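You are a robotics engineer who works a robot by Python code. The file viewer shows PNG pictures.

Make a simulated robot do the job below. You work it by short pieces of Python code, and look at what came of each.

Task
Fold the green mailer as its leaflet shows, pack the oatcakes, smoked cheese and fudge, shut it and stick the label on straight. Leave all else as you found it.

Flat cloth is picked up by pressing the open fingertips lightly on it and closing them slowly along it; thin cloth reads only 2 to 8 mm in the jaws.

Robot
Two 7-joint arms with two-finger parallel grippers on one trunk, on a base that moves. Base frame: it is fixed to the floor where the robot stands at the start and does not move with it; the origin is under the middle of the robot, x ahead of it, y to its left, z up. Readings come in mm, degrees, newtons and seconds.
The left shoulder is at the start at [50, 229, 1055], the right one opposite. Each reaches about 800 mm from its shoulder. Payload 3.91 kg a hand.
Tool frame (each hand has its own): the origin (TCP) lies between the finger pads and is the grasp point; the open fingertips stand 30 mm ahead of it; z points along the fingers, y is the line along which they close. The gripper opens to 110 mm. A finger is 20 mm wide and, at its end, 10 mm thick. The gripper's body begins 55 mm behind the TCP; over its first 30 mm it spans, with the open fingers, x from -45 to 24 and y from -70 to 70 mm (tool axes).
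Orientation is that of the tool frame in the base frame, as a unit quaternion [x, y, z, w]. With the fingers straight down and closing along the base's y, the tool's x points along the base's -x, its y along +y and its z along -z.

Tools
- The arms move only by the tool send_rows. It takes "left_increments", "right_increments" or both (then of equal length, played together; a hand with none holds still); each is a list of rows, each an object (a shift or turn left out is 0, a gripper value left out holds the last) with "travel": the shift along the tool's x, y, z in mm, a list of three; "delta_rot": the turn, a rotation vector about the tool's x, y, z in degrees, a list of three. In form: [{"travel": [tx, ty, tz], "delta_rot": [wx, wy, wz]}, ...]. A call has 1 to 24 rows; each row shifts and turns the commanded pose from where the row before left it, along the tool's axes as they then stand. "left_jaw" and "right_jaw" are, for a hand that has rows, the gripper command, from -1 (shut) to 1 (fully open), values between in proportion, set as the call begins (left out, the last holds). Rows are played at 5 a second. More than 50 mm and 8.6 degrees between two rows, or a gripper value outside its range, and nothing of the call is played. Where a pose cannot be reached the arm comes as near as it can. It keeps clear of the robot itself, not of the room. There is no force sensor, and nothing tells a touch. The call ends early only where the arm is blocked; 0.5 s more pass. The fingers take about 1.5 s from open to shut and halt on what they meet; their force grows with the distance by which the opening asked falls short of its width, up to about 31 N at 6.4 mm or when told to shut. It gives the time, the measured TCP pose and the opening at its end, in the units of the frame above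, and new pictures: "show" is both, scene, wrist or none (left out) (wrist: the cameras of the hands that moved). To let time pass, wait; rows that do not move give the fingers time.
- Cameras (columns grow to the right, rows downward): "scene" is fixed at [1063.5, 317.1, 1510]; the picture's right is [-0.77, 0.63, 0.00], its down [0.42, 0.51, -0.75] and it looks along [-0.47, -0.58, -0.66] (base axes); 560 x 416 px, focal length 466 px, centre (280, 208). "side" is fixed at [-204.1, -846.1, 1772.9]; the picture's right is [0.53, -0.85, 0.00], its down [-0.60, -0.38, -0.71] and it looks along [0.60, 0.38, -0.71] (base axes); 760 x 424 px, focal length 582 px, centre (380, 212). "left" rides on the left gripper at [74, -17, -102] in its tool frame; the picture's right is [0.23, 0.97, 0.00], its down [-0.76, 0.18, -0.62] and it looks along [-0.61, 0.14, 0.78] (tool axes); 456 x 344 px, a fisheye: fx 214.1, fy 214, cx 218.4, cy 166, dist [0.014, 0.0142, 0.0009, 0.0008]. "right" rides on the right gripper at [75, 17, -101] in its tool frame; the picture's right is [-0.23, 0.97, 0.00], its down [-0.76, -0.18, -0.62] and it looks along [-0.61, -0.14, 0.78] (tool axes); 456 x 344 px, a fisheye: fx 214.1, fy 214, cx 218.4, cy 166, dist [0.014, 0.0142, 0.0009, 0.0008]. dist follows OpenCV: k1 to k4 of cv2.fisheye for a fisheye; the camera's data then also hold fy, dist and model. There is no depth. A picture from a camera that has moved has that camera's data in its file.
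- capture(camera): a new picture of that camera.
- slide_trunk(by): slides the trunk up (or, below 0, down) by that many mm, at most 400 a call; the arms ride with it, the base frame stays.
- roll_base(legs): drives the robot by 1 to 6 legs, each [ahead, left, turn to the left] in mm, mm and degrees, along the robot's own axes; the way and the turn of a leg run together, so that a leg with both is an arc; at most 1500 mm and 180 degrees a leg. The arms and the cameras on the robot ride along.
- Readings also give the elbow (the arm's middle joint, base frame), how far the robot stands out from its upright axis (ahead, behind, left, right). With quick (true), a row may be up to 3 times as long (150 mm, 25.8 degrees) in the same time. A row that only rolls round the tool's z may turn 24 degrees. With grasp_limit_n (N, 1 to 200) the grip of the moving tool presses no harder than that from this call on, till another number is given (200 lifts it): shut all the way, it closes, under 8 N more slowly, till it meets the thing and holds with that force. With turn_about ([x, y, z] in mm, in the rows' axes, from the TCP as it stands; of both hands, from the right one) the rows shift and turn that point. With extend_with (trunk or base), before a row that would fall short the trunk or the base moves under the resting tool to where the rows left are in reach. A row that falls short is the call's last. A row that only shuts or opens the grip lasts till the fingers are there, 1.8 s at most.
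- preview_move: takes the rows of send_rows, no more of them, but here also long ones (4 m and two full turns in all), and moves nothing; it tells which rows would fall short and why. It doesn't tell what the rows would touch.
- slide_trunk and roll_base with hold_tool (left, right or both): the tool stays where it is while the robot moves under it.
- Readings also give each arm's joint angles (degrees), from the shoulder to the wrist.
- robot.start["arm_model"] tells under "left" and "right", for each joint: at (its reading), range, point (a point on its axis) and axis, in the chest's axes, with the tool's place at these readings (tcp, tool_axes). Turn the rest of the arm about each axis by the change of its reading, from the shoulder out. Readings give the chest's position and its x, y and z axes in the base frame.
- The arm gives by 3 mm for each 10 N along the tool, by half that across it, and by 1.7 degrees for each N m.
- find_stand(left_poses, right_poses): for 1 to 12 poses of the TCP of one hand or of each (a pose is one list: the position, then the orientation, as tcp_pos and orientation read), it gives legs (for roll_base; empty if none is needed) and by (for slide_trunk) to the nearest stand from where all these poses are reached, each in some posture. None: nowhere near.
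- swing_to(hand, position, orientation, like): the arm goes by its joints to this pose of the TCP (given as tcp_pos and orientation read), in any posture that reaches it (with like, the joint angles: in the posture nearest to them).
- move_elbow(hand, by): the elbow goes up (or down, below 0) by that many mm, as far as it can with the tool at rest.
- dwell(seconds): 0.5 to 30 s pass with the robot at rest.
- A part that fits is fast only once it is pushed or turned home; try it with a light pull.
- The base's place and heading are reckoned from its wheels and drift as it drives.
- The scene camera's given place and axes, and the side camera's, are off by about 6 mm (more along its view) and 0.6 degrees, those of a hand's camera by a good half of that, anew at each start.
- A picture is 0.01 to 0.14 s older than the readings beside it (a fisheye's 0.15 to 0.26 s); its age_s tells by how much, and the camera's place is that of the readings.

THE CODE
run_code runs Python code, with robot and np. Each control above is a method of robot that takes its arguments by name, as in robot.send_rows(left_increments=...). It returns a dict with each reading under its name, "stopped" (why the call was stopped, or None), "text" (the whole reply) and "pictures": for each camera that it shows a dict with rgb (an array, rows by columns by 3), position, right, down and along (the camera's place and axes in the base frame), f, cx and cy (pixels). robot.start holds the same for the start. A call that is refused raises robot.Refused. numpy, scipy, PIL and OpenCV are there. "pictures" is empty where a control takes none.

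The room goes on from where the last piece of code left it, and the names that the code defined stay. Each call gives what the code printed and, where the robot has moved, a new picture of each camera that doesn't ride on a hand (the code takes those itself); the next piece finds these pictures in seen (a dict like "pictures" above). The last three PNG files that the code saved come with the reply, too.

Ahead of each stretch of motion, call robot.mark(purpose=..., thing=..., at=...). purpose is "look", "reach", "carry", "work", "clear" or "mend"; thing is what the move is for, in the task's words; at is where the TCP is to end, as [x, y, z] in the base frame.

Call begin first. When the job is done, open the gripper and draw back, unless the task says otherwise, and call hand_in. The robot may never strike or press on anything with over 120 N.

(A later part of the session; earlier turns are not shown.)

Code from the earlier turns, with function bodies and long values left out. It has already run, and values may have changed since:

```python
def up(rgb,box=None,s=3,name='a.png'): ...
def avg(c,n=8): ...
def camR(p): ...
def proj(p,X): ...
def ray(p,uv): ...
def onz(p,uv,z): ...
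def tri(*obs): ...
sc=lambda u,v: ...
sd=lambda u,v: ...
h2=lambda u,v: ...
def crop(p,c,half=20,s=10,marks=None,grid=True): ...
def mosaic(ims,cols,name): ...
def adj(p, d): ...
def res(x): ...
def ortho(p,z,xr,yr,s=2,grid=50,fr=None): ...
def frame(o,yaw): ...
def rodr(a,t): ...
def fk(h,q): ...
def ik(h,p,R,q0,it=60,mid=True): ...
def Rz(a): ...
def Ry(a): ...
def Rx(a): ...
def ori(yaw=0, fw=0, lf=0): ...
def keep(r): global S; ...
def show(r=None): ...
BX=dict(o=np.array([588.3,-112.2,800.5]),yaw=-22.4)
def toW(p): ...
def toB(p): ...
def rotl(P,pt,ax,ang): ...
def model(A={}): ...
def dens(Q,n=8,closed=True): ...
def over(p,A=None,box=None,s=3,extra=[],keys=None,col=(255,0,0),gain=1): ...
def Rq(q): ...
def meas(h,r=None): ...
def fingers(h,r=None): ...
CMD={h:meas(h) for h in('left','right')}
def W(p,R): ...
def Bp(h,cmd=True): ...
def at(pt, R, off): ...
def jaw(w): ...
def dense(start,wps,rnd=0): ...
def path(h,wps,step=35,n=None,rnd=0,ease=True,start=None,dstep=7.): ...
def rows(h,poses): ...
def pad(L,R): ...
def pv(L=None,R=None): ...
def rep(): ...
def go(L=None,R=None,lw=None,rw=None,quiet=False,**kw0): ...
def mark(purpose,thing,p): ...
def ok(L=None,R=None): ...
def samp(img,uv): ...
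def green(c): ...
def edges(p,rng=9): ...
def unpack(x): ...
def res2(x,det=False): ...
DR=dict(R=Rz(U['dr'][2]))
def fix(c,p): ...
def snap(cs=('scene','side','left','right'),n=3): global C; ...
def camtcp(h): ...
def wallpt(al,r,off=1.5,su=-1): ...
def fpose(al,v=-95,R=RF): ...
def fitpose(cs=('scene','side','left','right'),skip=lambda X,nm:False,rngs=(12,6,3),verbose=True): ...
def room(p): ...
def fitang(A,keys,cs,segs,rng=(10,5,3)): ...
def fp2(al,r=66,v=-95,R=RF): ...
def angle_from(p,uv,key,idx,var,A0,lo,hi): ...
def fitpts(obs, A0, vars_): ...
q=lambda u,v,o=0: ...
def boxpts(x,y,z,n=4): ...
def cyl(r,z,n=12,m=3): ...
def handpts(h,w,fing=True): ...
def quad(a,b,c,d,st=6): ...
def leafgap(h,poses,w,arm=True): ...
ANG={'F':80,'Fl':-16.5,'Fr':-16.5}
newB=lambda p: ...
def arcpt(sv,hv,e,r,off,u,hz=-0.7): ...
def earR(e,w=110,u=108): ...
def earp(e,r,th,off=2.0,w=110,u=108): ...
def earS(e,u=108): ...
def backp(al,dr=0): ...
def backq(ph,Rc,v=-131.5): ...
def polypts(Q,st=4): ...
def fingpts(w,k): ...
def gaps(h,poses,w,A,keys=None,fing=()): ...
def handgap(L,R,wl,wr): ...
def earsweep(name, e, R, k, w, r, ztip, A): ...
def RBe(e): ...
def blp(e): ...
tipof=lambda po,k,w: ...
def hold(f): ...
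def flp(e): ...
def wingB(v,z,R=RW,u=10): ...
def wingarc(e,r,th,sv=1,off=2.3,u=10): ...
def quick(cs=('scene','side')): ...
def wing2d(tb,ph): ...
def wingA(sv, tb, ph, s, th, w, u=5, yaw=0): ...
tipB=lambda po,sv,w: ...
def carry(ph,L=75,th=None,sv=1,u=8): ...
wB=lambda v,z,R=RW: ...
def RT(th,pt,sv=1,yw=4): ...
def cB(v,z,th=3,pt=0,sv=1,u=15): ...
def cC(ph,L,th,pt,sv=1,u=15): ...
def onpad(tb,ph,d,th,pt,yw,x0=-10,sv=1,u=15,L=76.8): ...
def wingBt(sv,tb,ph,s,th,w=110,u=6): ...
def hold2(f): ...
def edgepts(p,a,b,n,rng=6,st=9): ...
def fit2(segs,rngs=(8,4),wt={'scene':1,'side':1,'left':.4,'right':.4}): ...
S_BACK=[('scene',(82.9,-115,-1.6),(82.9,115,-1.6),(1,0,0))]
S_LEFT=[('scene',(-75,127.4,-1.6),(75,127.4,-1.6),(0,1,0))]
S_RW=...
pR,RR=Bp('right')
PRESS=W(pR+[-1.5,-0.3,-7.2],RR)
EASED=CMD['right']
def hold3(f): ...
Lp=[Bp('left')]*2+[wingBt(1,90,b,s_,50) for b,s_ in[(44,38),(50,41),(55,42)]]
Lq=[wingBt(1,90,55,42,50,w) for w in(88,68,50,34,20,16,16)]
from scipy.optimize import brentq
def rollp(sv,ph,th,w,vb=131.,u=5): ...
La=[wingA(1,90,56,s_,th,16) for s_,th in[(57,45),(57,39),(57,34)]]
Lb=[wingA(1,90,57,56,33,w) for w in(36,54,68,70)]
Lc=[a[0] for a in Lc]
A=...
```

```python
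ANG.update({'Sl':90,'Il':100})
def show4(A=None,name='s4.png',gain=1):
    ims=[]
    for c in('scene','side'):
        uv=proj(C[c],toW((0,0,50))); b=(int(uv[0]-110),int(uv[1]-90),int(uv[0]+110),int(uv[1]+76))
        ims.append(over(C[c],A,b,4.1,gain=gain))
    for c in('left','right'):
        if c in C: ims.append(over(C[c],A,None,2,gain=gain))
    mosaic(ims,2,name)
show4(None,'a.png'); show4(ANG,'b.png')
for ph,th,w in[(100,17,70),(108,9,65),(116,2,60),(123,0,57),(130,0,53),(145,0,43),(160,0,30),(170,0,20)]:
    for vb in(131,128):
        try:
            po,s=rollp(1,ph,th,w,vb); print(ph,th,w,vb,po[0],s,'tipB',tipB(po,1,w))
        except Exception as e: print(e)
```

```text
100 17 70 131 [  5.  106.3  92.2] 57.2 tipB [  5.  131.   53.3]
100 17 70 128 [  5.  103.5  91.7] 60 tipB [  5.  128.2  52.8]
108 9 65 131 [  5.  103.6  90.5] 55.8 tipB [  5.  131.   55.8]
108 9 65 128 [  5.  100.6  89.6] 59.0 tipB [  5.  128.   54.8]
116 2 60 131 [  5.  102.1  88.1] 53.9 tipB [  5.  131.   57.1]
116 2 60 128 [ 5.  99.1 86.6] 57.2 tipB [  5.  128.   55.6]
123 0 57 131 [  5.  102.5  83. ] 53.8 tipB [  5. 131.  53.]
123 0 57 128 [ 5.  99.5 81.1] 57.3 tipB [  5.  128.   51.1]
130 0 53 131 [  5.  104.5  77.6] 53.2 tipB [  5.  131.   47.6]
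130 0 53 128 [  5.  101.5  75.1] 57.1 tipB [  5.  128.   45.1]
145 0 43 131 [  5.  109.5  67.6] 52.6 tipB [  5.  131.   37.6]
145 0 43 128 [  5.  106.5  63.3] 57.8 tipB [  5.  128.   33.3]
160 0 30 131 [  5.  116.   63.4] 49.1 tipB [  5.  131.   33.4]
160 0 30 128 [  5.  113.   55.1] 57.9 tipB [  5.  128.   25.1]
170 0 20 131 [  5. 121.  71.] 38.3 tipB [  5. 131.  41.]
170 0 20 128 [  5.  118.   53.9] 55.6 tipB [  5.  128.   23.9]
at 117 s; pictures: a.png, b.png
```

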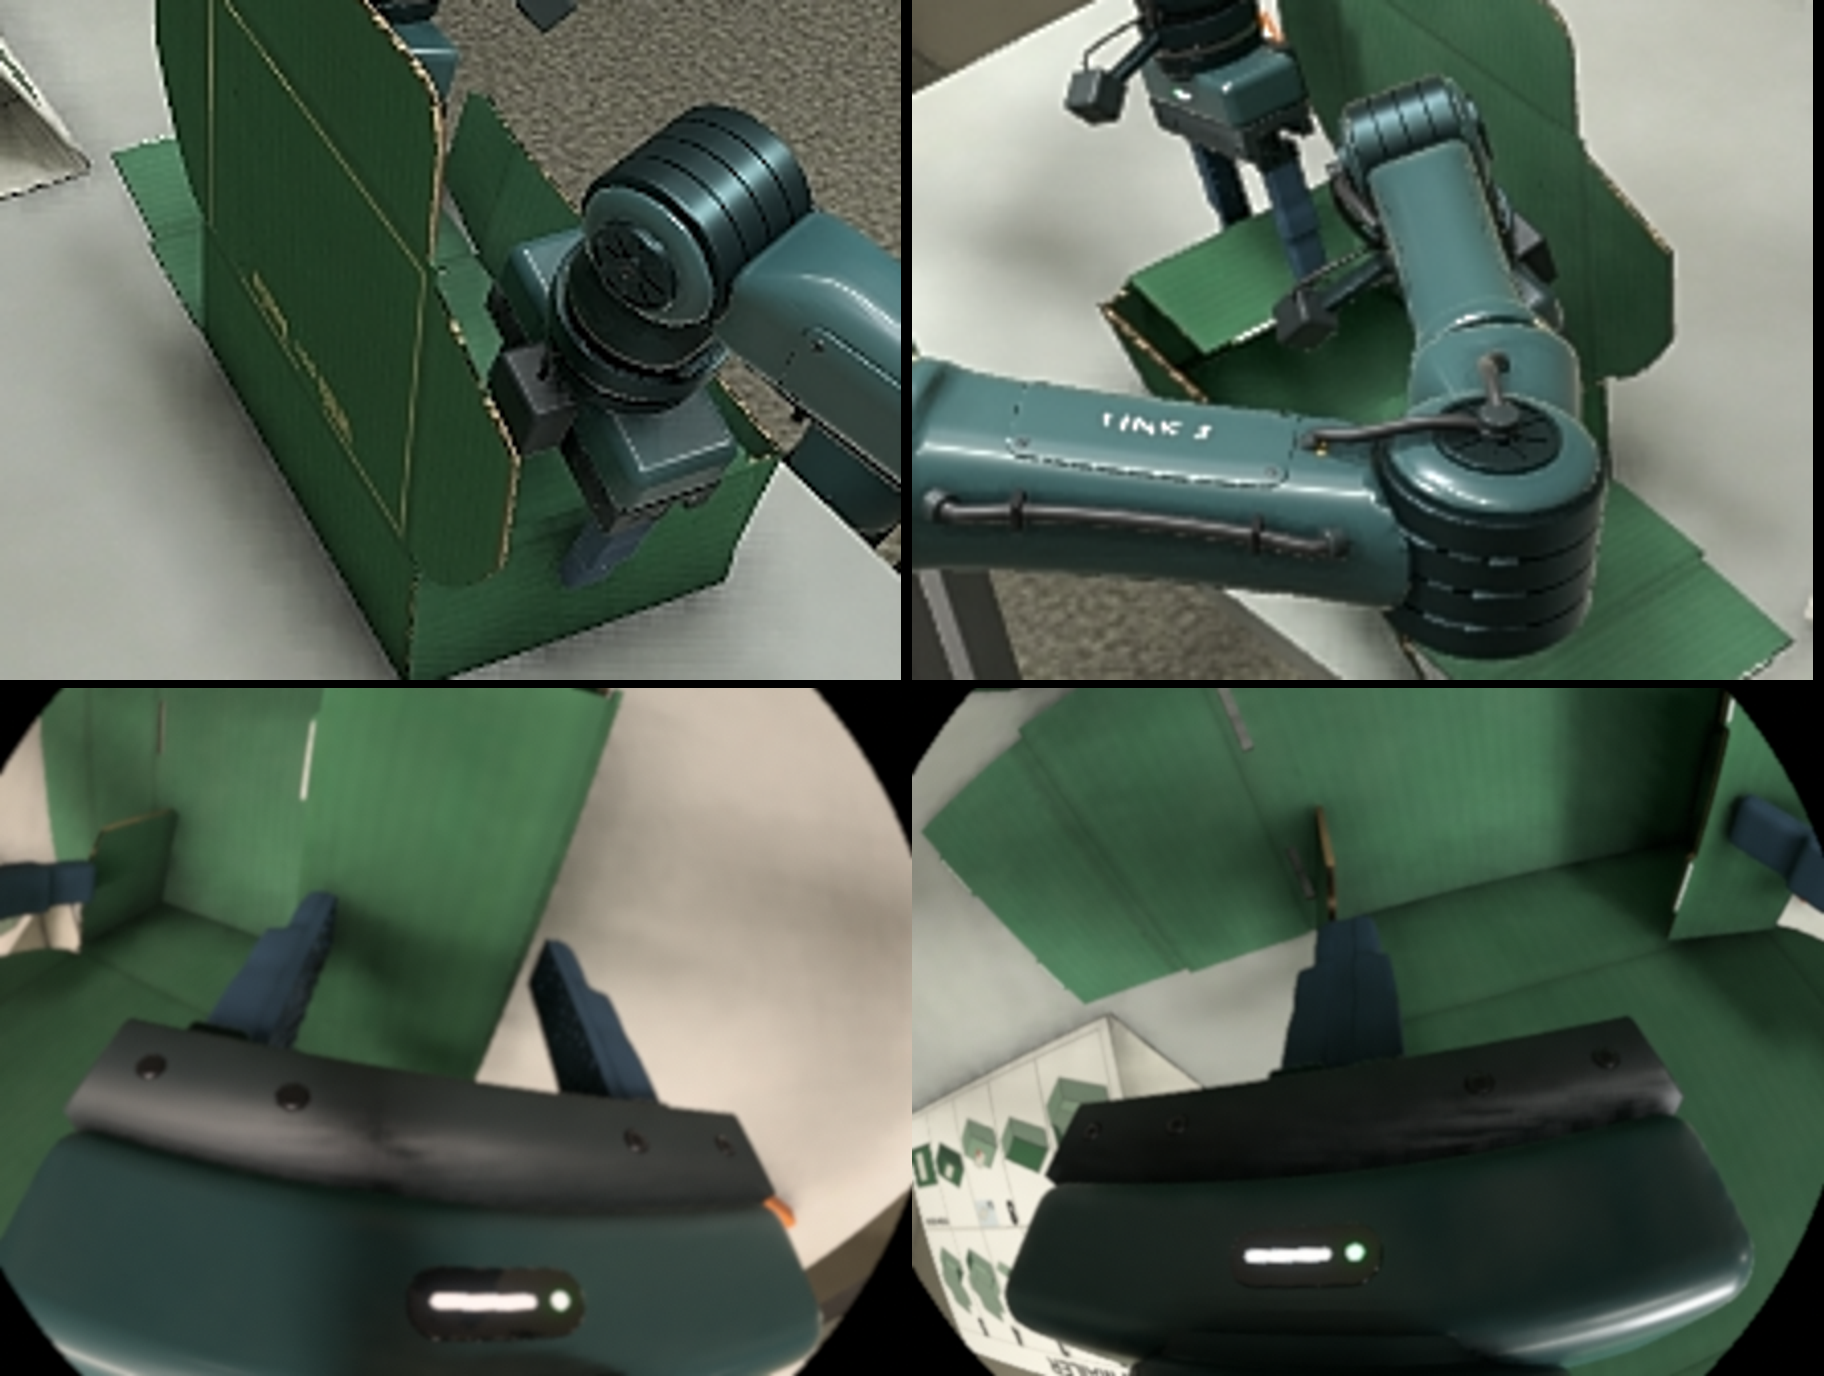

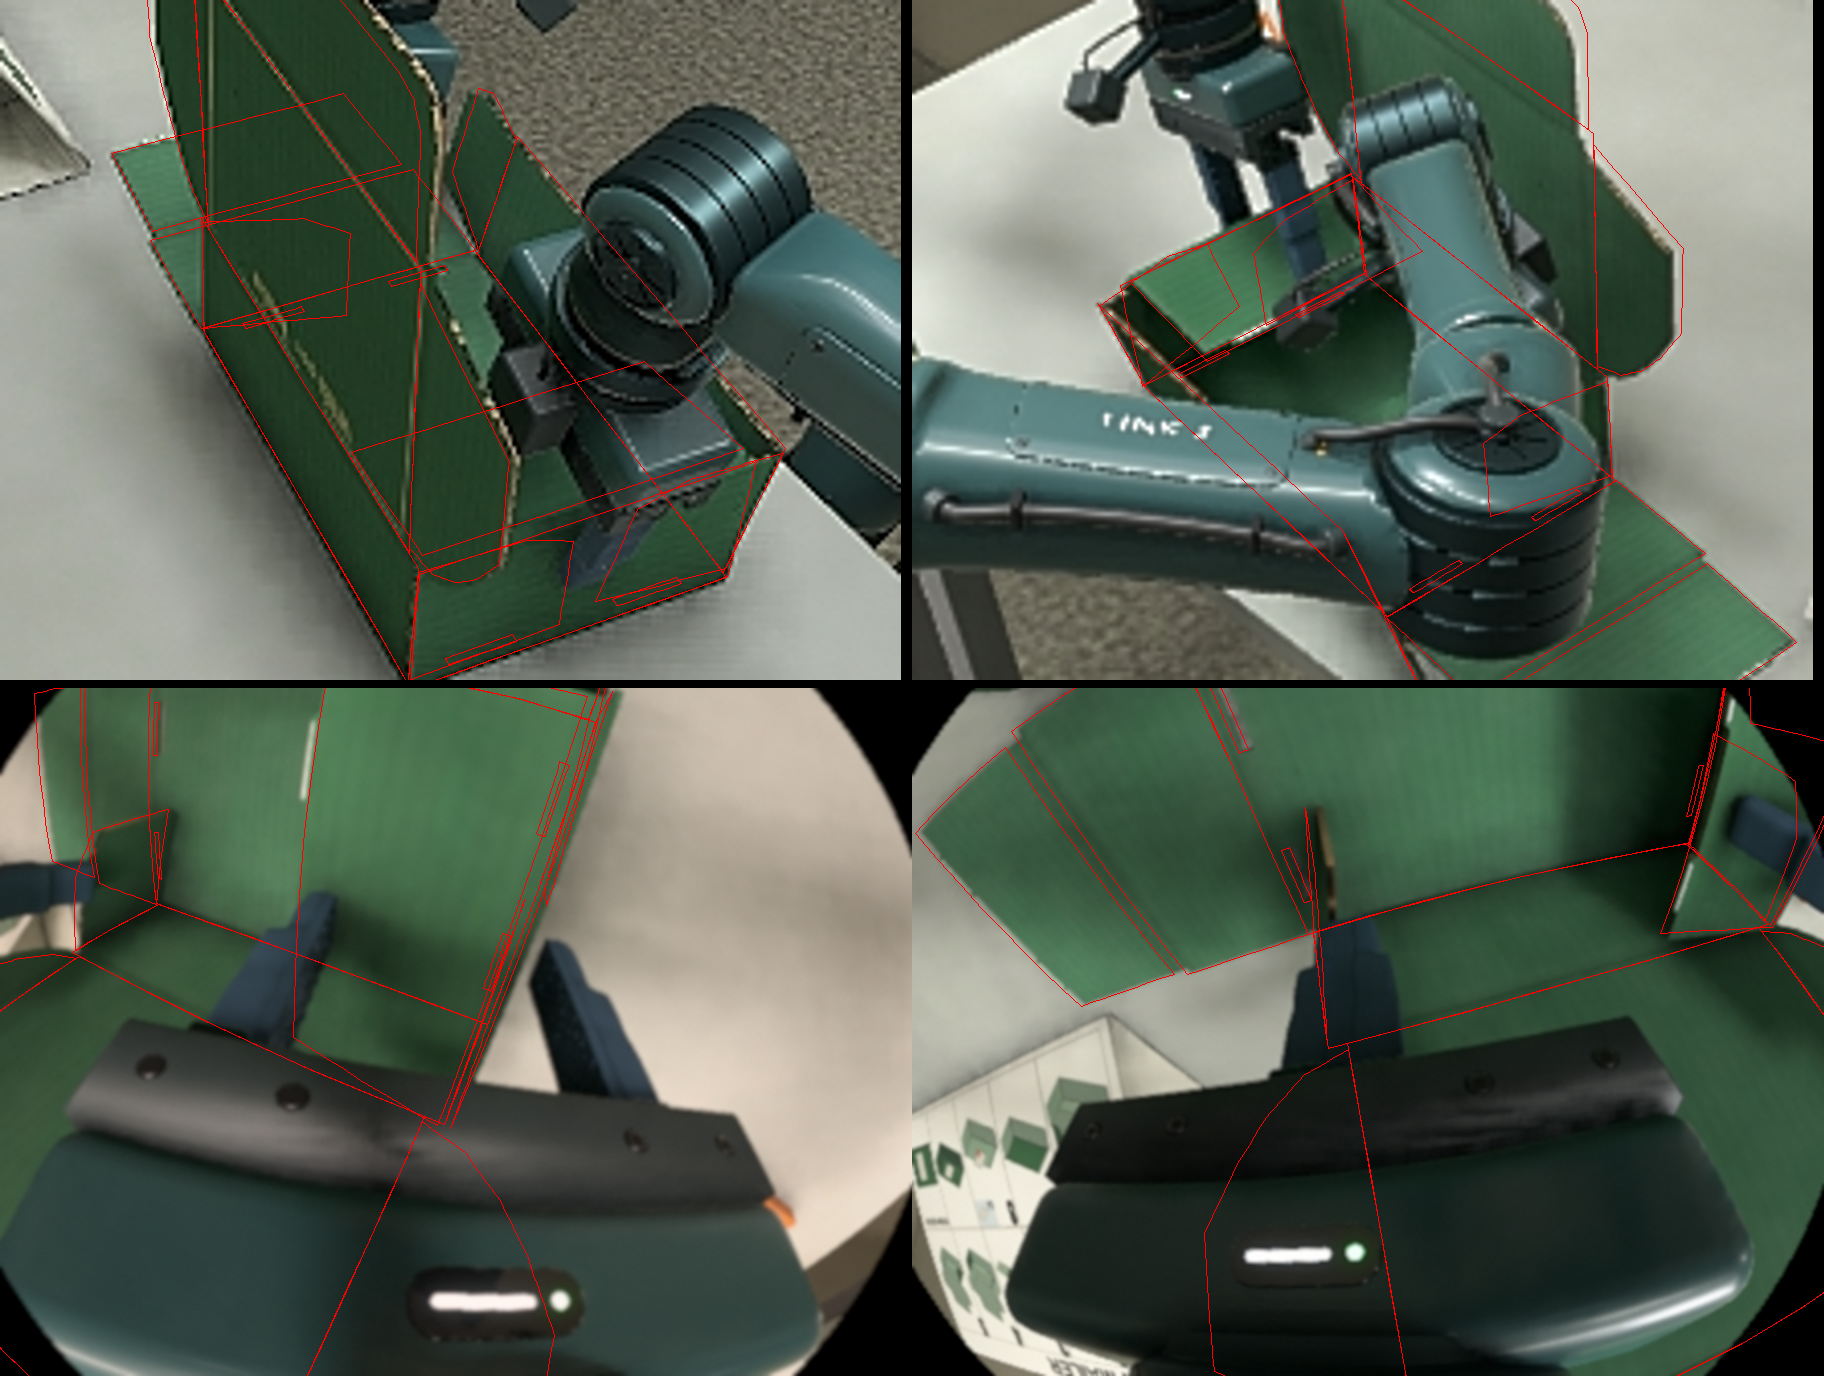

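```python
def rollq(sv,ph,th,w,vb,u=5):
    f=lambda s_:sv*tipB(wingA(sv,90,ph,s_,th,w,u),sv,w)[1]-vb
    s_=brentq(f,15,76); return wingA(sv,90,ph,s_,th,w,u),round(s_,1)
wp=[rollq(1,*a) for a in[(108,10,62,132),(117,3,62,133),(129,0,62,134.5)]]
print([(p[0][0],p[1]) for p in wp])
L=path('left',[p[0] for p in wp],step=8,dstep=5,rnd=5)
print(len(L),ok(L),handgap(L,[Bp('right')],62,0))
mark('work','mailer left inner wall',L[-1][0])
go(L,lw=62)
snap(); ANG['Il']=129; show4(None,'a.png'); show4(ANG,'b.png')
```

```text
[(array([  5. , 106.7,  91.5]), 51.5), (array([  5. , 103.6,  86.4]), 54.2), (array([  5. , 103.5,  74.4]), 59.6)]
6 rows: every row is in reach
6 True 84
left at [  5.7 104.3  91.7] err [ 0.7  0.8 17.3] rot [-2.6 -0.6 -0.1] w 61.3 q [  64.   27.  -73.  102. -112.   96. -105.]
right at [  22.  -101.8  100.1] err [-2.2  0.4  0.3] rot [-0.1 -0.1 -0.1] w 0.4 q [  80.   41.  -93.  109. -113.   73. -111.]
t 119.0 stopped None chest [179.4, 57.5, 1169.0]
at 119 s; pictures: scene, side, a.png, b.png
```

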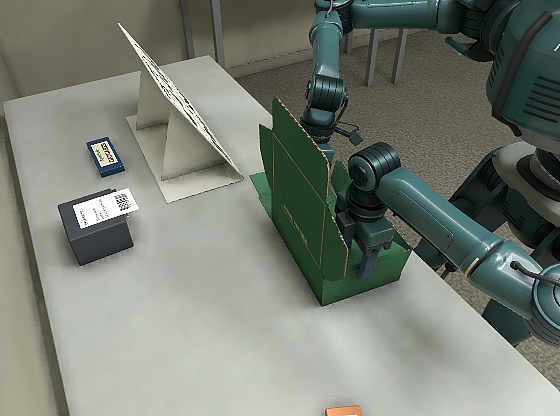

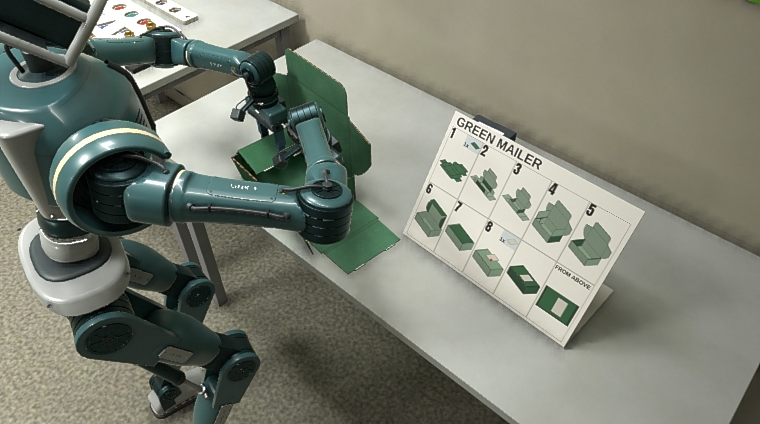

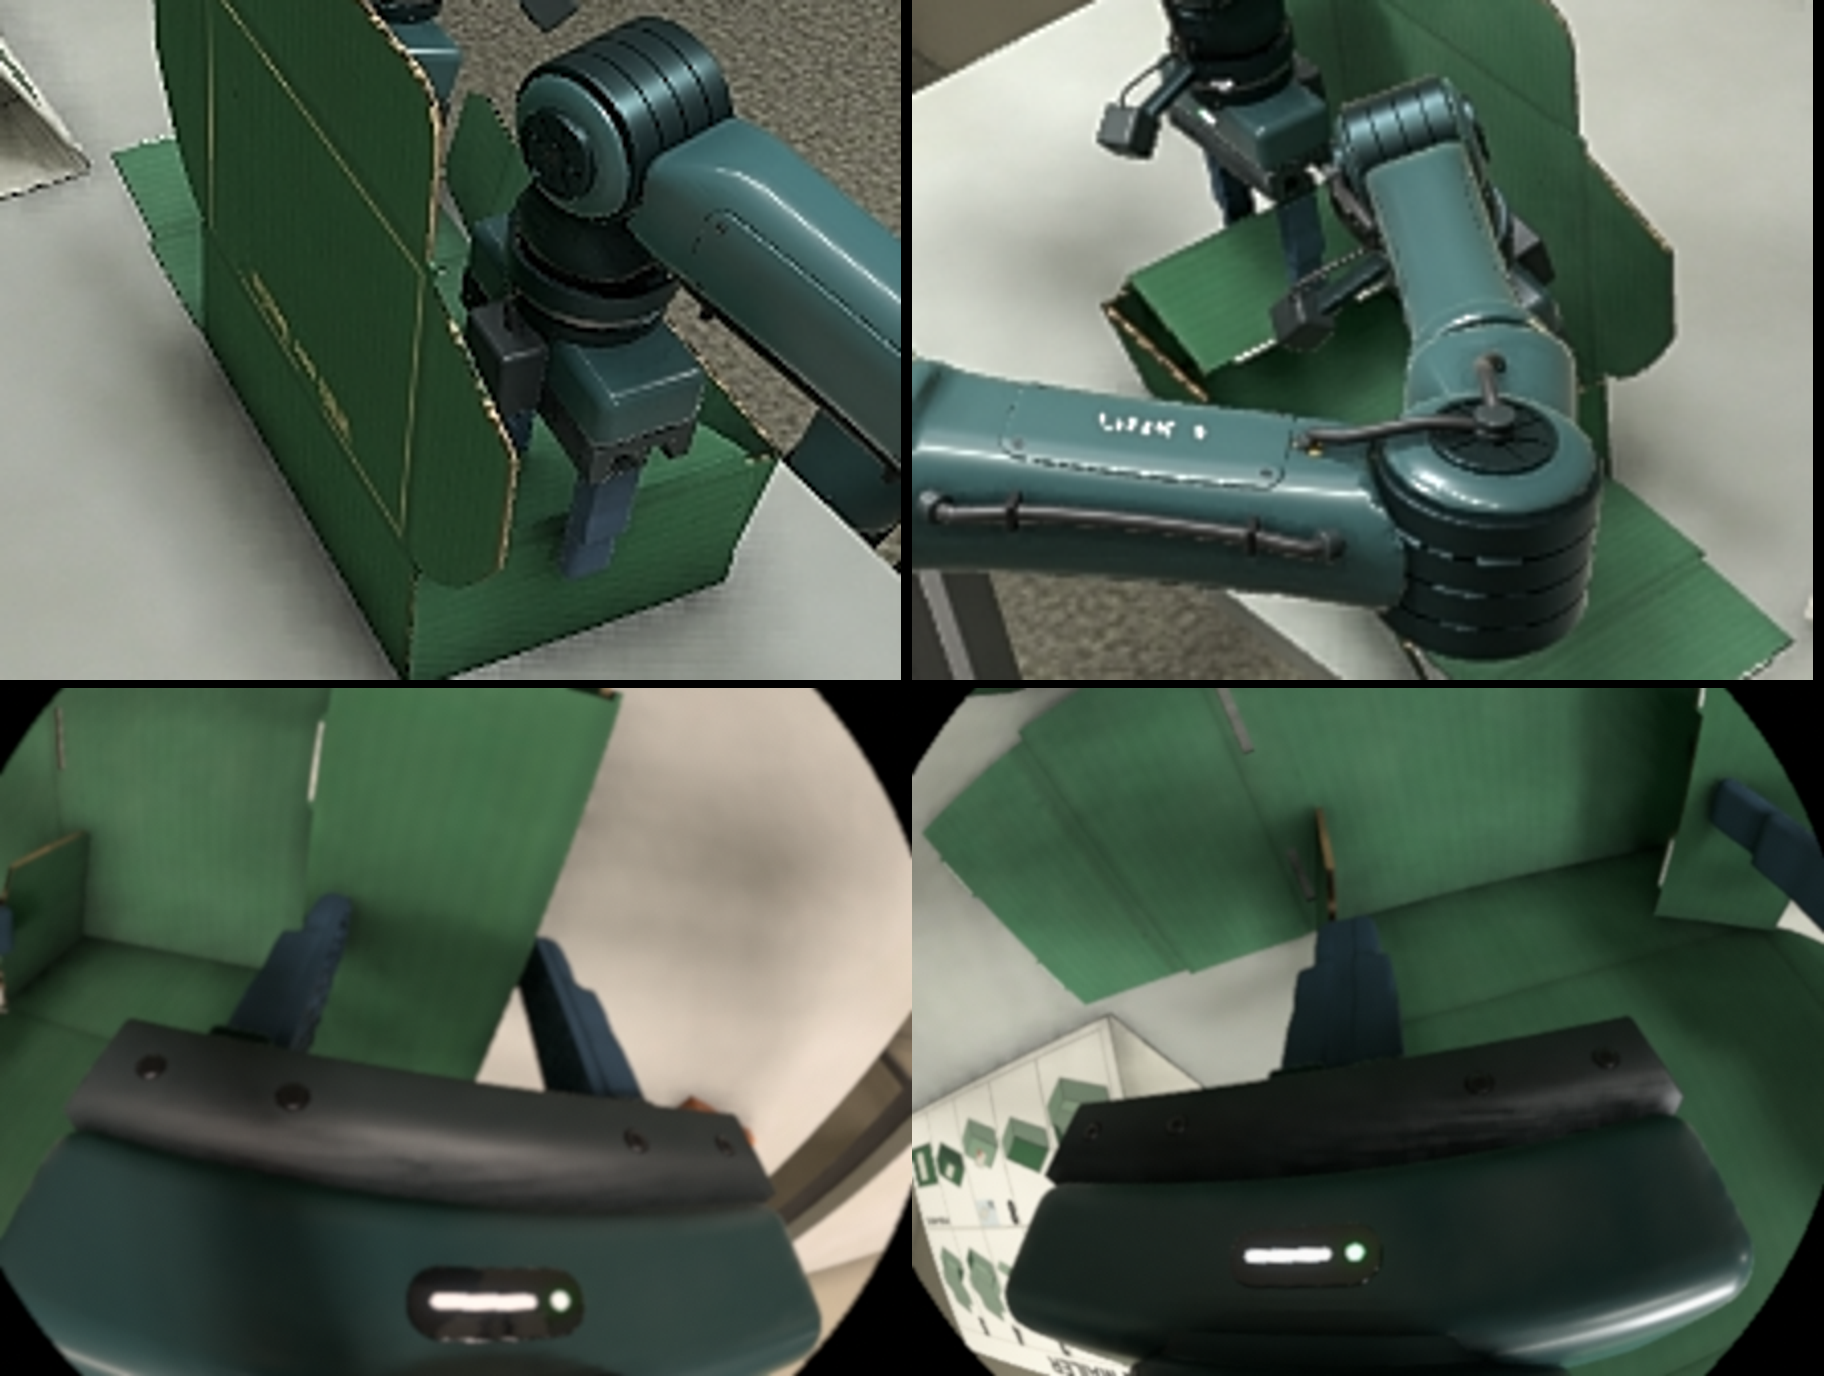

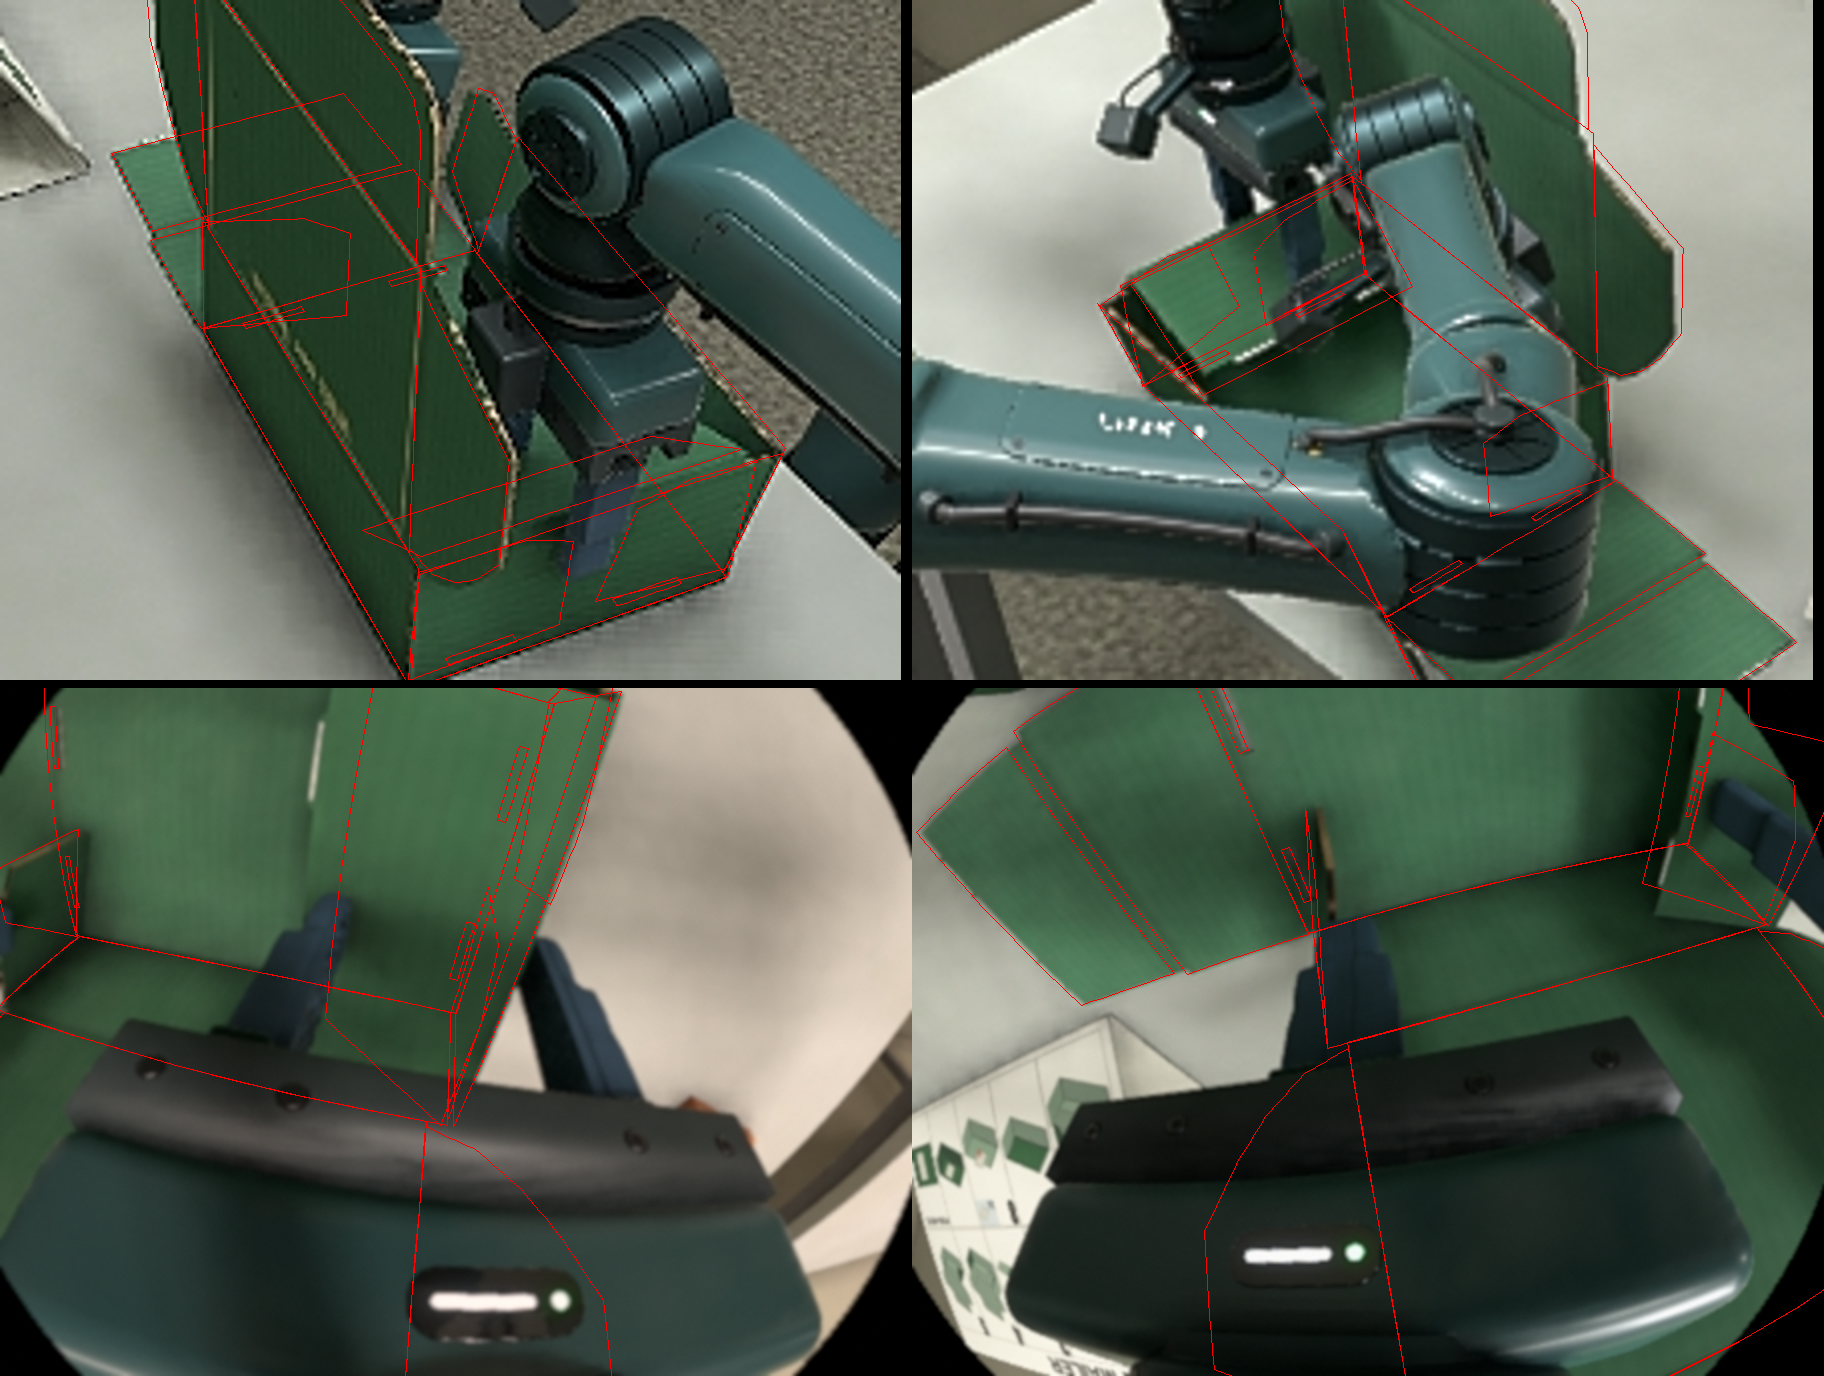

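```python
snap(n=8)
ANG['Il']=113
def zoom(c,P,half=(30,24),s=14,A=None,gain=1.5,keys=None,extra=[]):
    uv=proj(C[c],toW(P)); b=(int(uv[0]-half[0]),int(uv[1]-half[1]),int(uv[0]+half[0]),int(uv[1]+half[1]))
    return over(C[c],A,b,s,gain=gain,keys=keys,extra=extra)
mosaic([zoom('side',(-60,105,60),gain=2),zoom('side',(-60,105,60),A=ANG,gain=2,keys=['F','Fl','Sl','Il']),zoom('scene',(-60,115,60),gain=2),zoom('scene',(-60,115,60),A=ANG,gain=2,keys=['F','Fl','Sl','Il'])],2,'a.png')
mosaic([zoom('right',(50,100,50),(60,60),7,gain=2.2),zoom('right',(50,100,50),(60,60),7,A=ANG,gain=2.2,keys=['B','Bl','Sl','Il']),over(C['right'],None,(356,0,456,100),8,gain=2.5),over(C['left'],None,(230,0,330,100),8,gain=1.8)],2,'b.png')
```

```text
at 119 s; pictures: a.png, b.png
```

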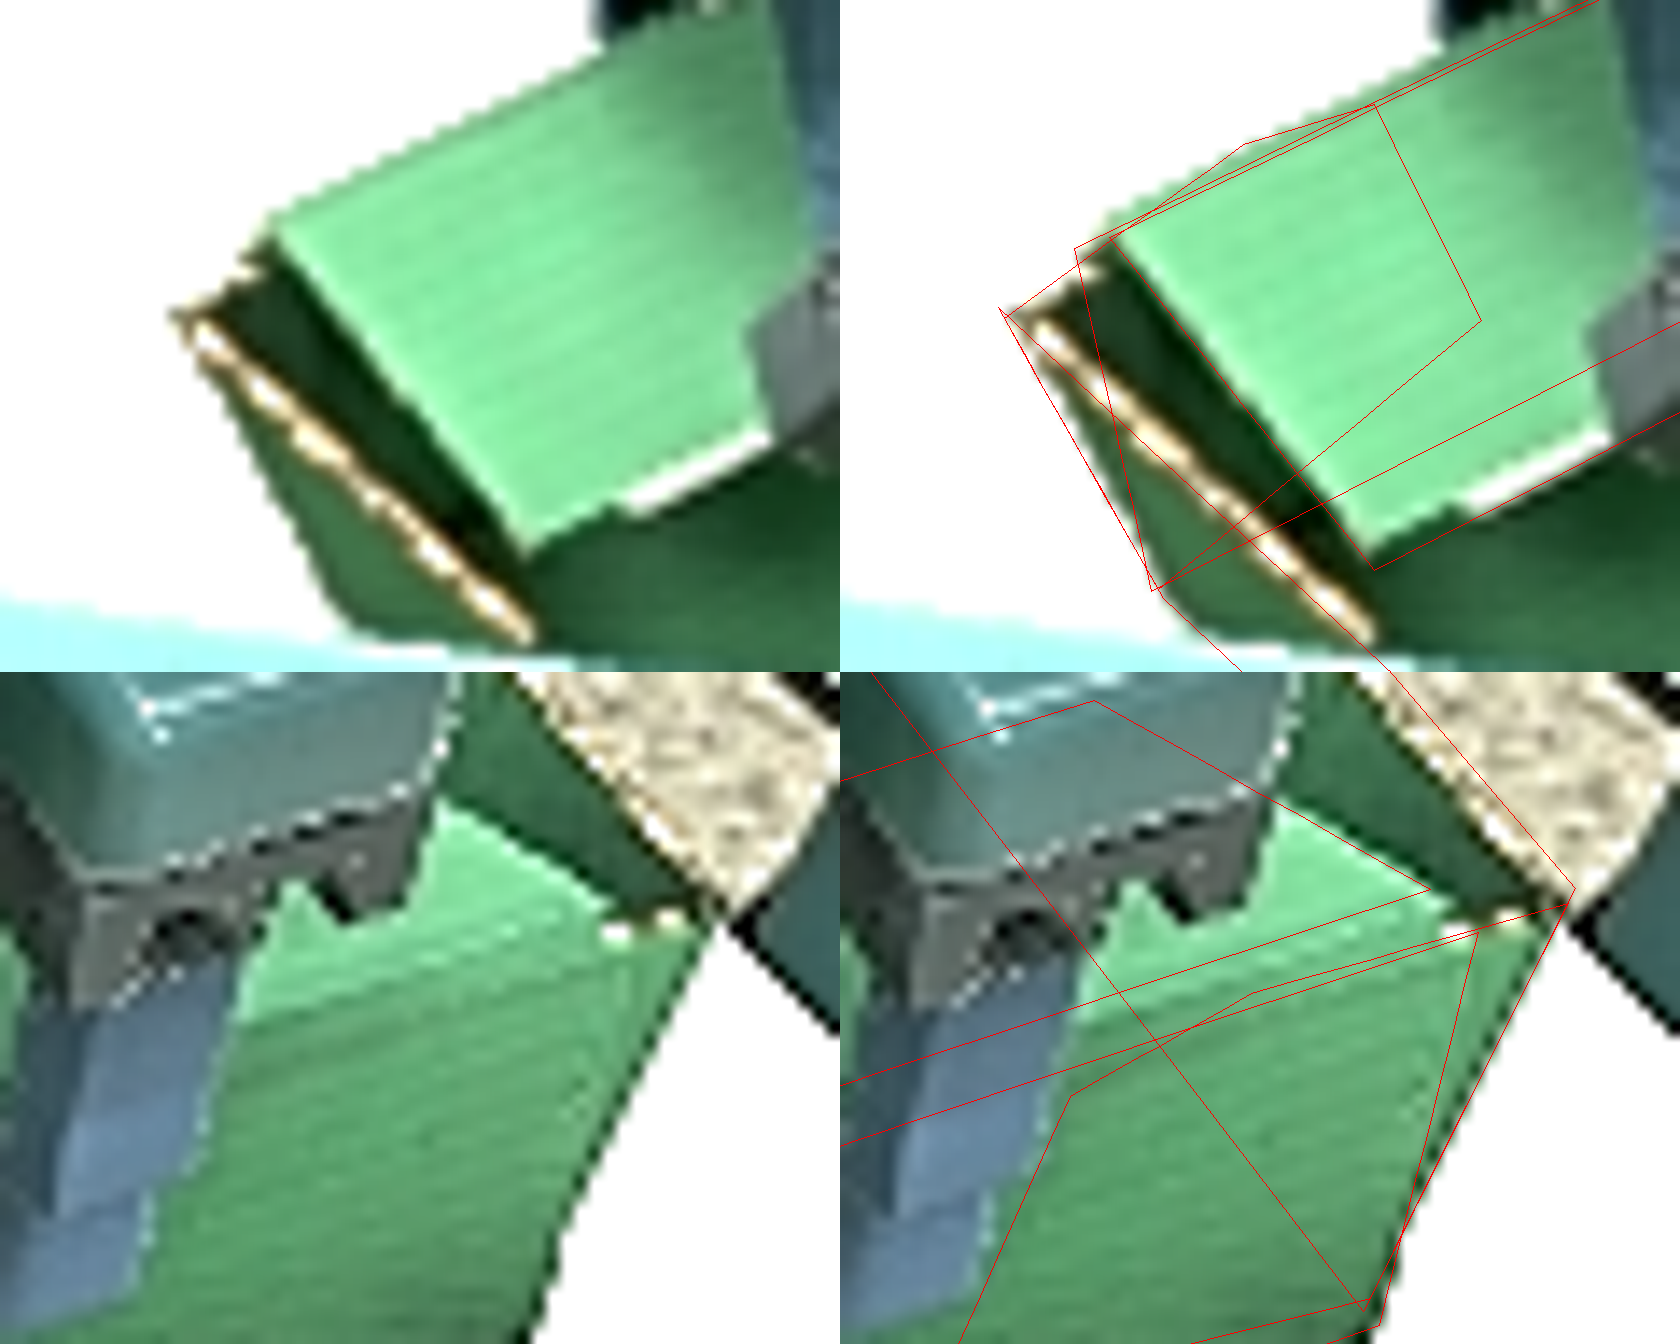

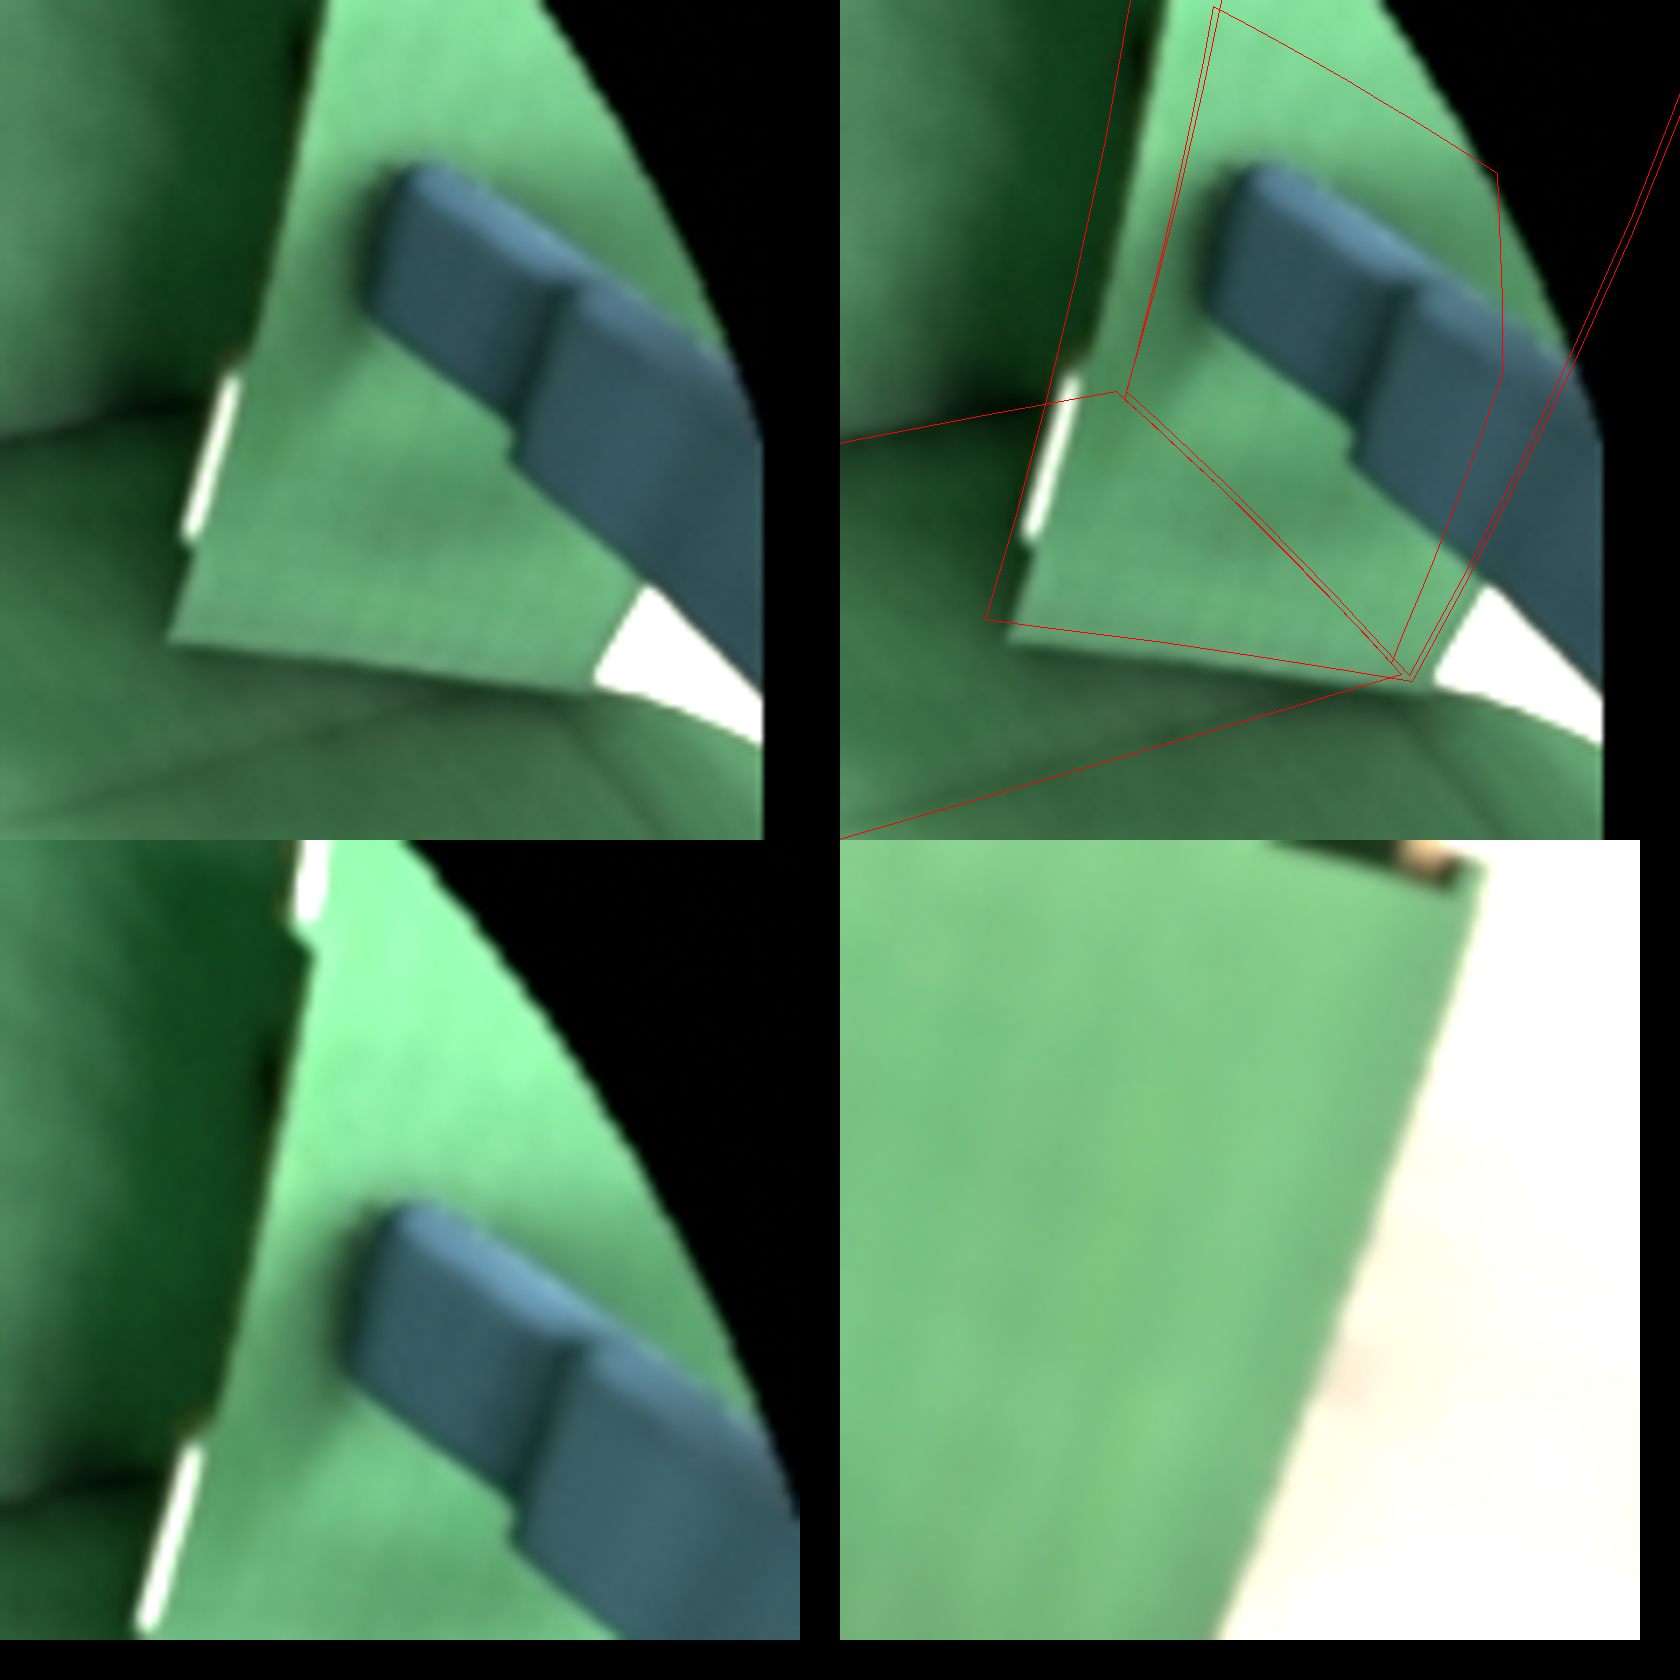

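```python
def zpx(c,P,xy,half=(30,24),s=14):
    uv=proj(C[c],toW(P)); return np.array([int(uv[0]-half[0])+xy[0]/s,int(uv[1]-half[1])+xy[1]/s])
obs=[(C['side'],zpx('side',(-60,105,60),(528,548)),'Il',1),(C['side'],zpx('side',(-60,105,60),(275,235)),'Il',0),
(C['side'],zpx('side',(-60,105,60),(185,318)),'F',2),(C['scene'],zpx('scene',(-60,115,60),(708,905-672)),'F',2),
(C['right'],zpx('right',(50,100,50),(168,638),(60,60),7),'Il',2),(C['right'],zpx('right',(50,100,50),(585,692),(60,60),7),'Il',3),
(C['scene'],zpx('scene',(-60,115,60),(612,912-672)),'Il',0),(C['scene'],zpx('scene',(-60,115,60),(632,965-672)),'Sl',1)]
A=fitpts(obs,{**ANG,'Pl':30},['F','Sl','Pl','Il'])
for a,b in[(1,6),(2,3)]:
    X,e=tri(obs[a][:2],obs[b][:2]); print(toB(X),e)
print([toB(f) for f in fingers('left')])
print(model(A)['Fl'])
```

```text
{'F': 79.9, 'Sl': 88.5, 'Pl': 49.3, 'Il': 111.6} [-0.1 -0.1 -1.1 -0.6 -0.6 -1.7  0.2 -0.9  0.1 -0.   0.2 -1.5 -0.6 -0.9  1.1 -1.6]
[-77.5 122.9  81.1] [array([-0.7, -0. ]), array([-1.,  0.])]
[-96.  121.7  73.5] [array([-0.2, -0. ]), array([-0.3,  0. ])]
[array([[ 15.5,  74.1, 103.2],
       [ 15.9,  72.3,  63.2],
       [ -4.1,  72.3,  63. ],
       [ -4.5,  74.1, 102.9]]), array([[ 15.6, 135.3, 100.4],
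       [ 16.1, 133.5,  60.4],
       [ -3.9, 133.6,  60.2],
       [ -4.3, 135.4, 100.2]])]
[[-81.9 123.    2.5]
 [ -6.9 128.3  16.4]
 [-17.  128.3  73. ]
 [-43.2 126.6  80.5]
 [-94.9 123.   74.8]]
at 119 s; pictures: none, as the robot has not moved
```

```python
def poseA(a,psi,lean,w,sv=1): return at(a,Rz(sv*psi)@ori(0,0,-sv*lean),(0,-sv*w/2,30))
print(hold3(0)[0],hold3(1)[0],Bp('right')[0])
E0=poseA((5,71,84),0,18,62); P0=poseA((-47,66,84),44,18,88); P1=poseA((-29.2,68.8,50),42,0,78)
for po,w in((E0,62),(P0,88),(P1,78)): print(po[0],'B',tipB(po,1,w),'gap',handgap([po],[hold3(0)],w,0),gaps('left',[po],w,{**ANG,'Il':90},keys=['lid','Dl','B','F']))
L0=path('left',[E0],step=10,dstep=5); print(len(L0),ok(L0))
print(ok(L0+path('left',[P0,P1],start=E0,step=12,dstep=7)))
```

```text
[  22.6 -102.5   92.6] [  24.1 -102.2   99.8] [  24.1 -102.2   99.8]
[  5.  109.8 103. ] B [  5.  130.   64.8] gap 112 {}
[-82.5 102.8  98.9] B [-105.1  126.2   56.8] gap 106 {}
[-55.3  97.8  80. ] B [-81.4 126.8  50. ] gap 70 {}
5 rows: every row is in reach
5 True
17 rows: every row is in reach
True
at 119 s; pictures: scene, side
```

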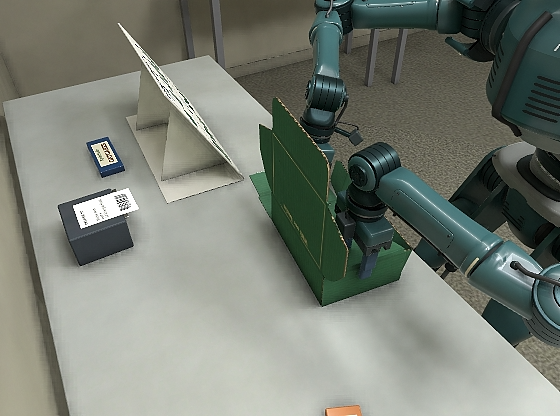

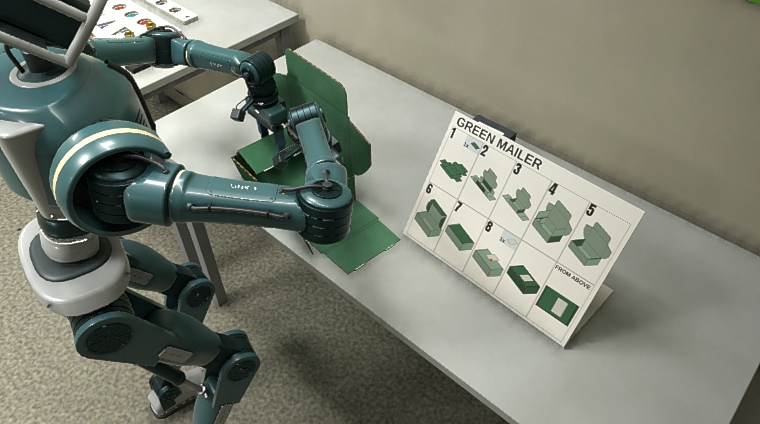

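```python
mark('mend','mailer front wall and left inner wall',P0[0])
go(L0,path('right',[hold3(-0.35)],n=len(L0)))
L=path('left',[poseA((-22,67,84),12,18,88),P0],step=12,dstep=7,rnd=8); print(len(L))
go(L,lw=88)
snap(); ANG.update({'Il':90,'F':78}); show4(None,'a.png'); show4(ANG,'b.png')
```

```text
left at [  5.9 111.6 103.5] err [0.9 1.9 0.5] rot [-0.2 -0.2 -0. ] w 61.4 q [  58.   36.  -66.  108. -107.   84. -111.]
right at [  22.4 -100.6   96.9] err [0.3 1.9 6.8] rot [-0.1 -0.6 -0. ] w 0.4 q [  80.   41.  -94.  109. -114.   72. -111.]
t 120.4 stopped None chest [181.8, 55.9, 1167.3]
9
left at [-83.5 104.6  98.9] err [-1.   1.9 -0.1] rot [-0.3 -0.3  0.3] w 87.8 q [  48.   35.  -68.  131. -131.   94.  -48.]
right at [  22.3 -100.6   96.9] err [0.1 2.  6.8] rot [-0.1 -0.6 -0. ] w 0.4 q [  80.   41.  -94.  109. -114.   72. -111.]
t 122.4 stopped None chest [182.4, 56.2, 1167.9]
at 122 s; pictures: scene, side, a.png, b.png
```

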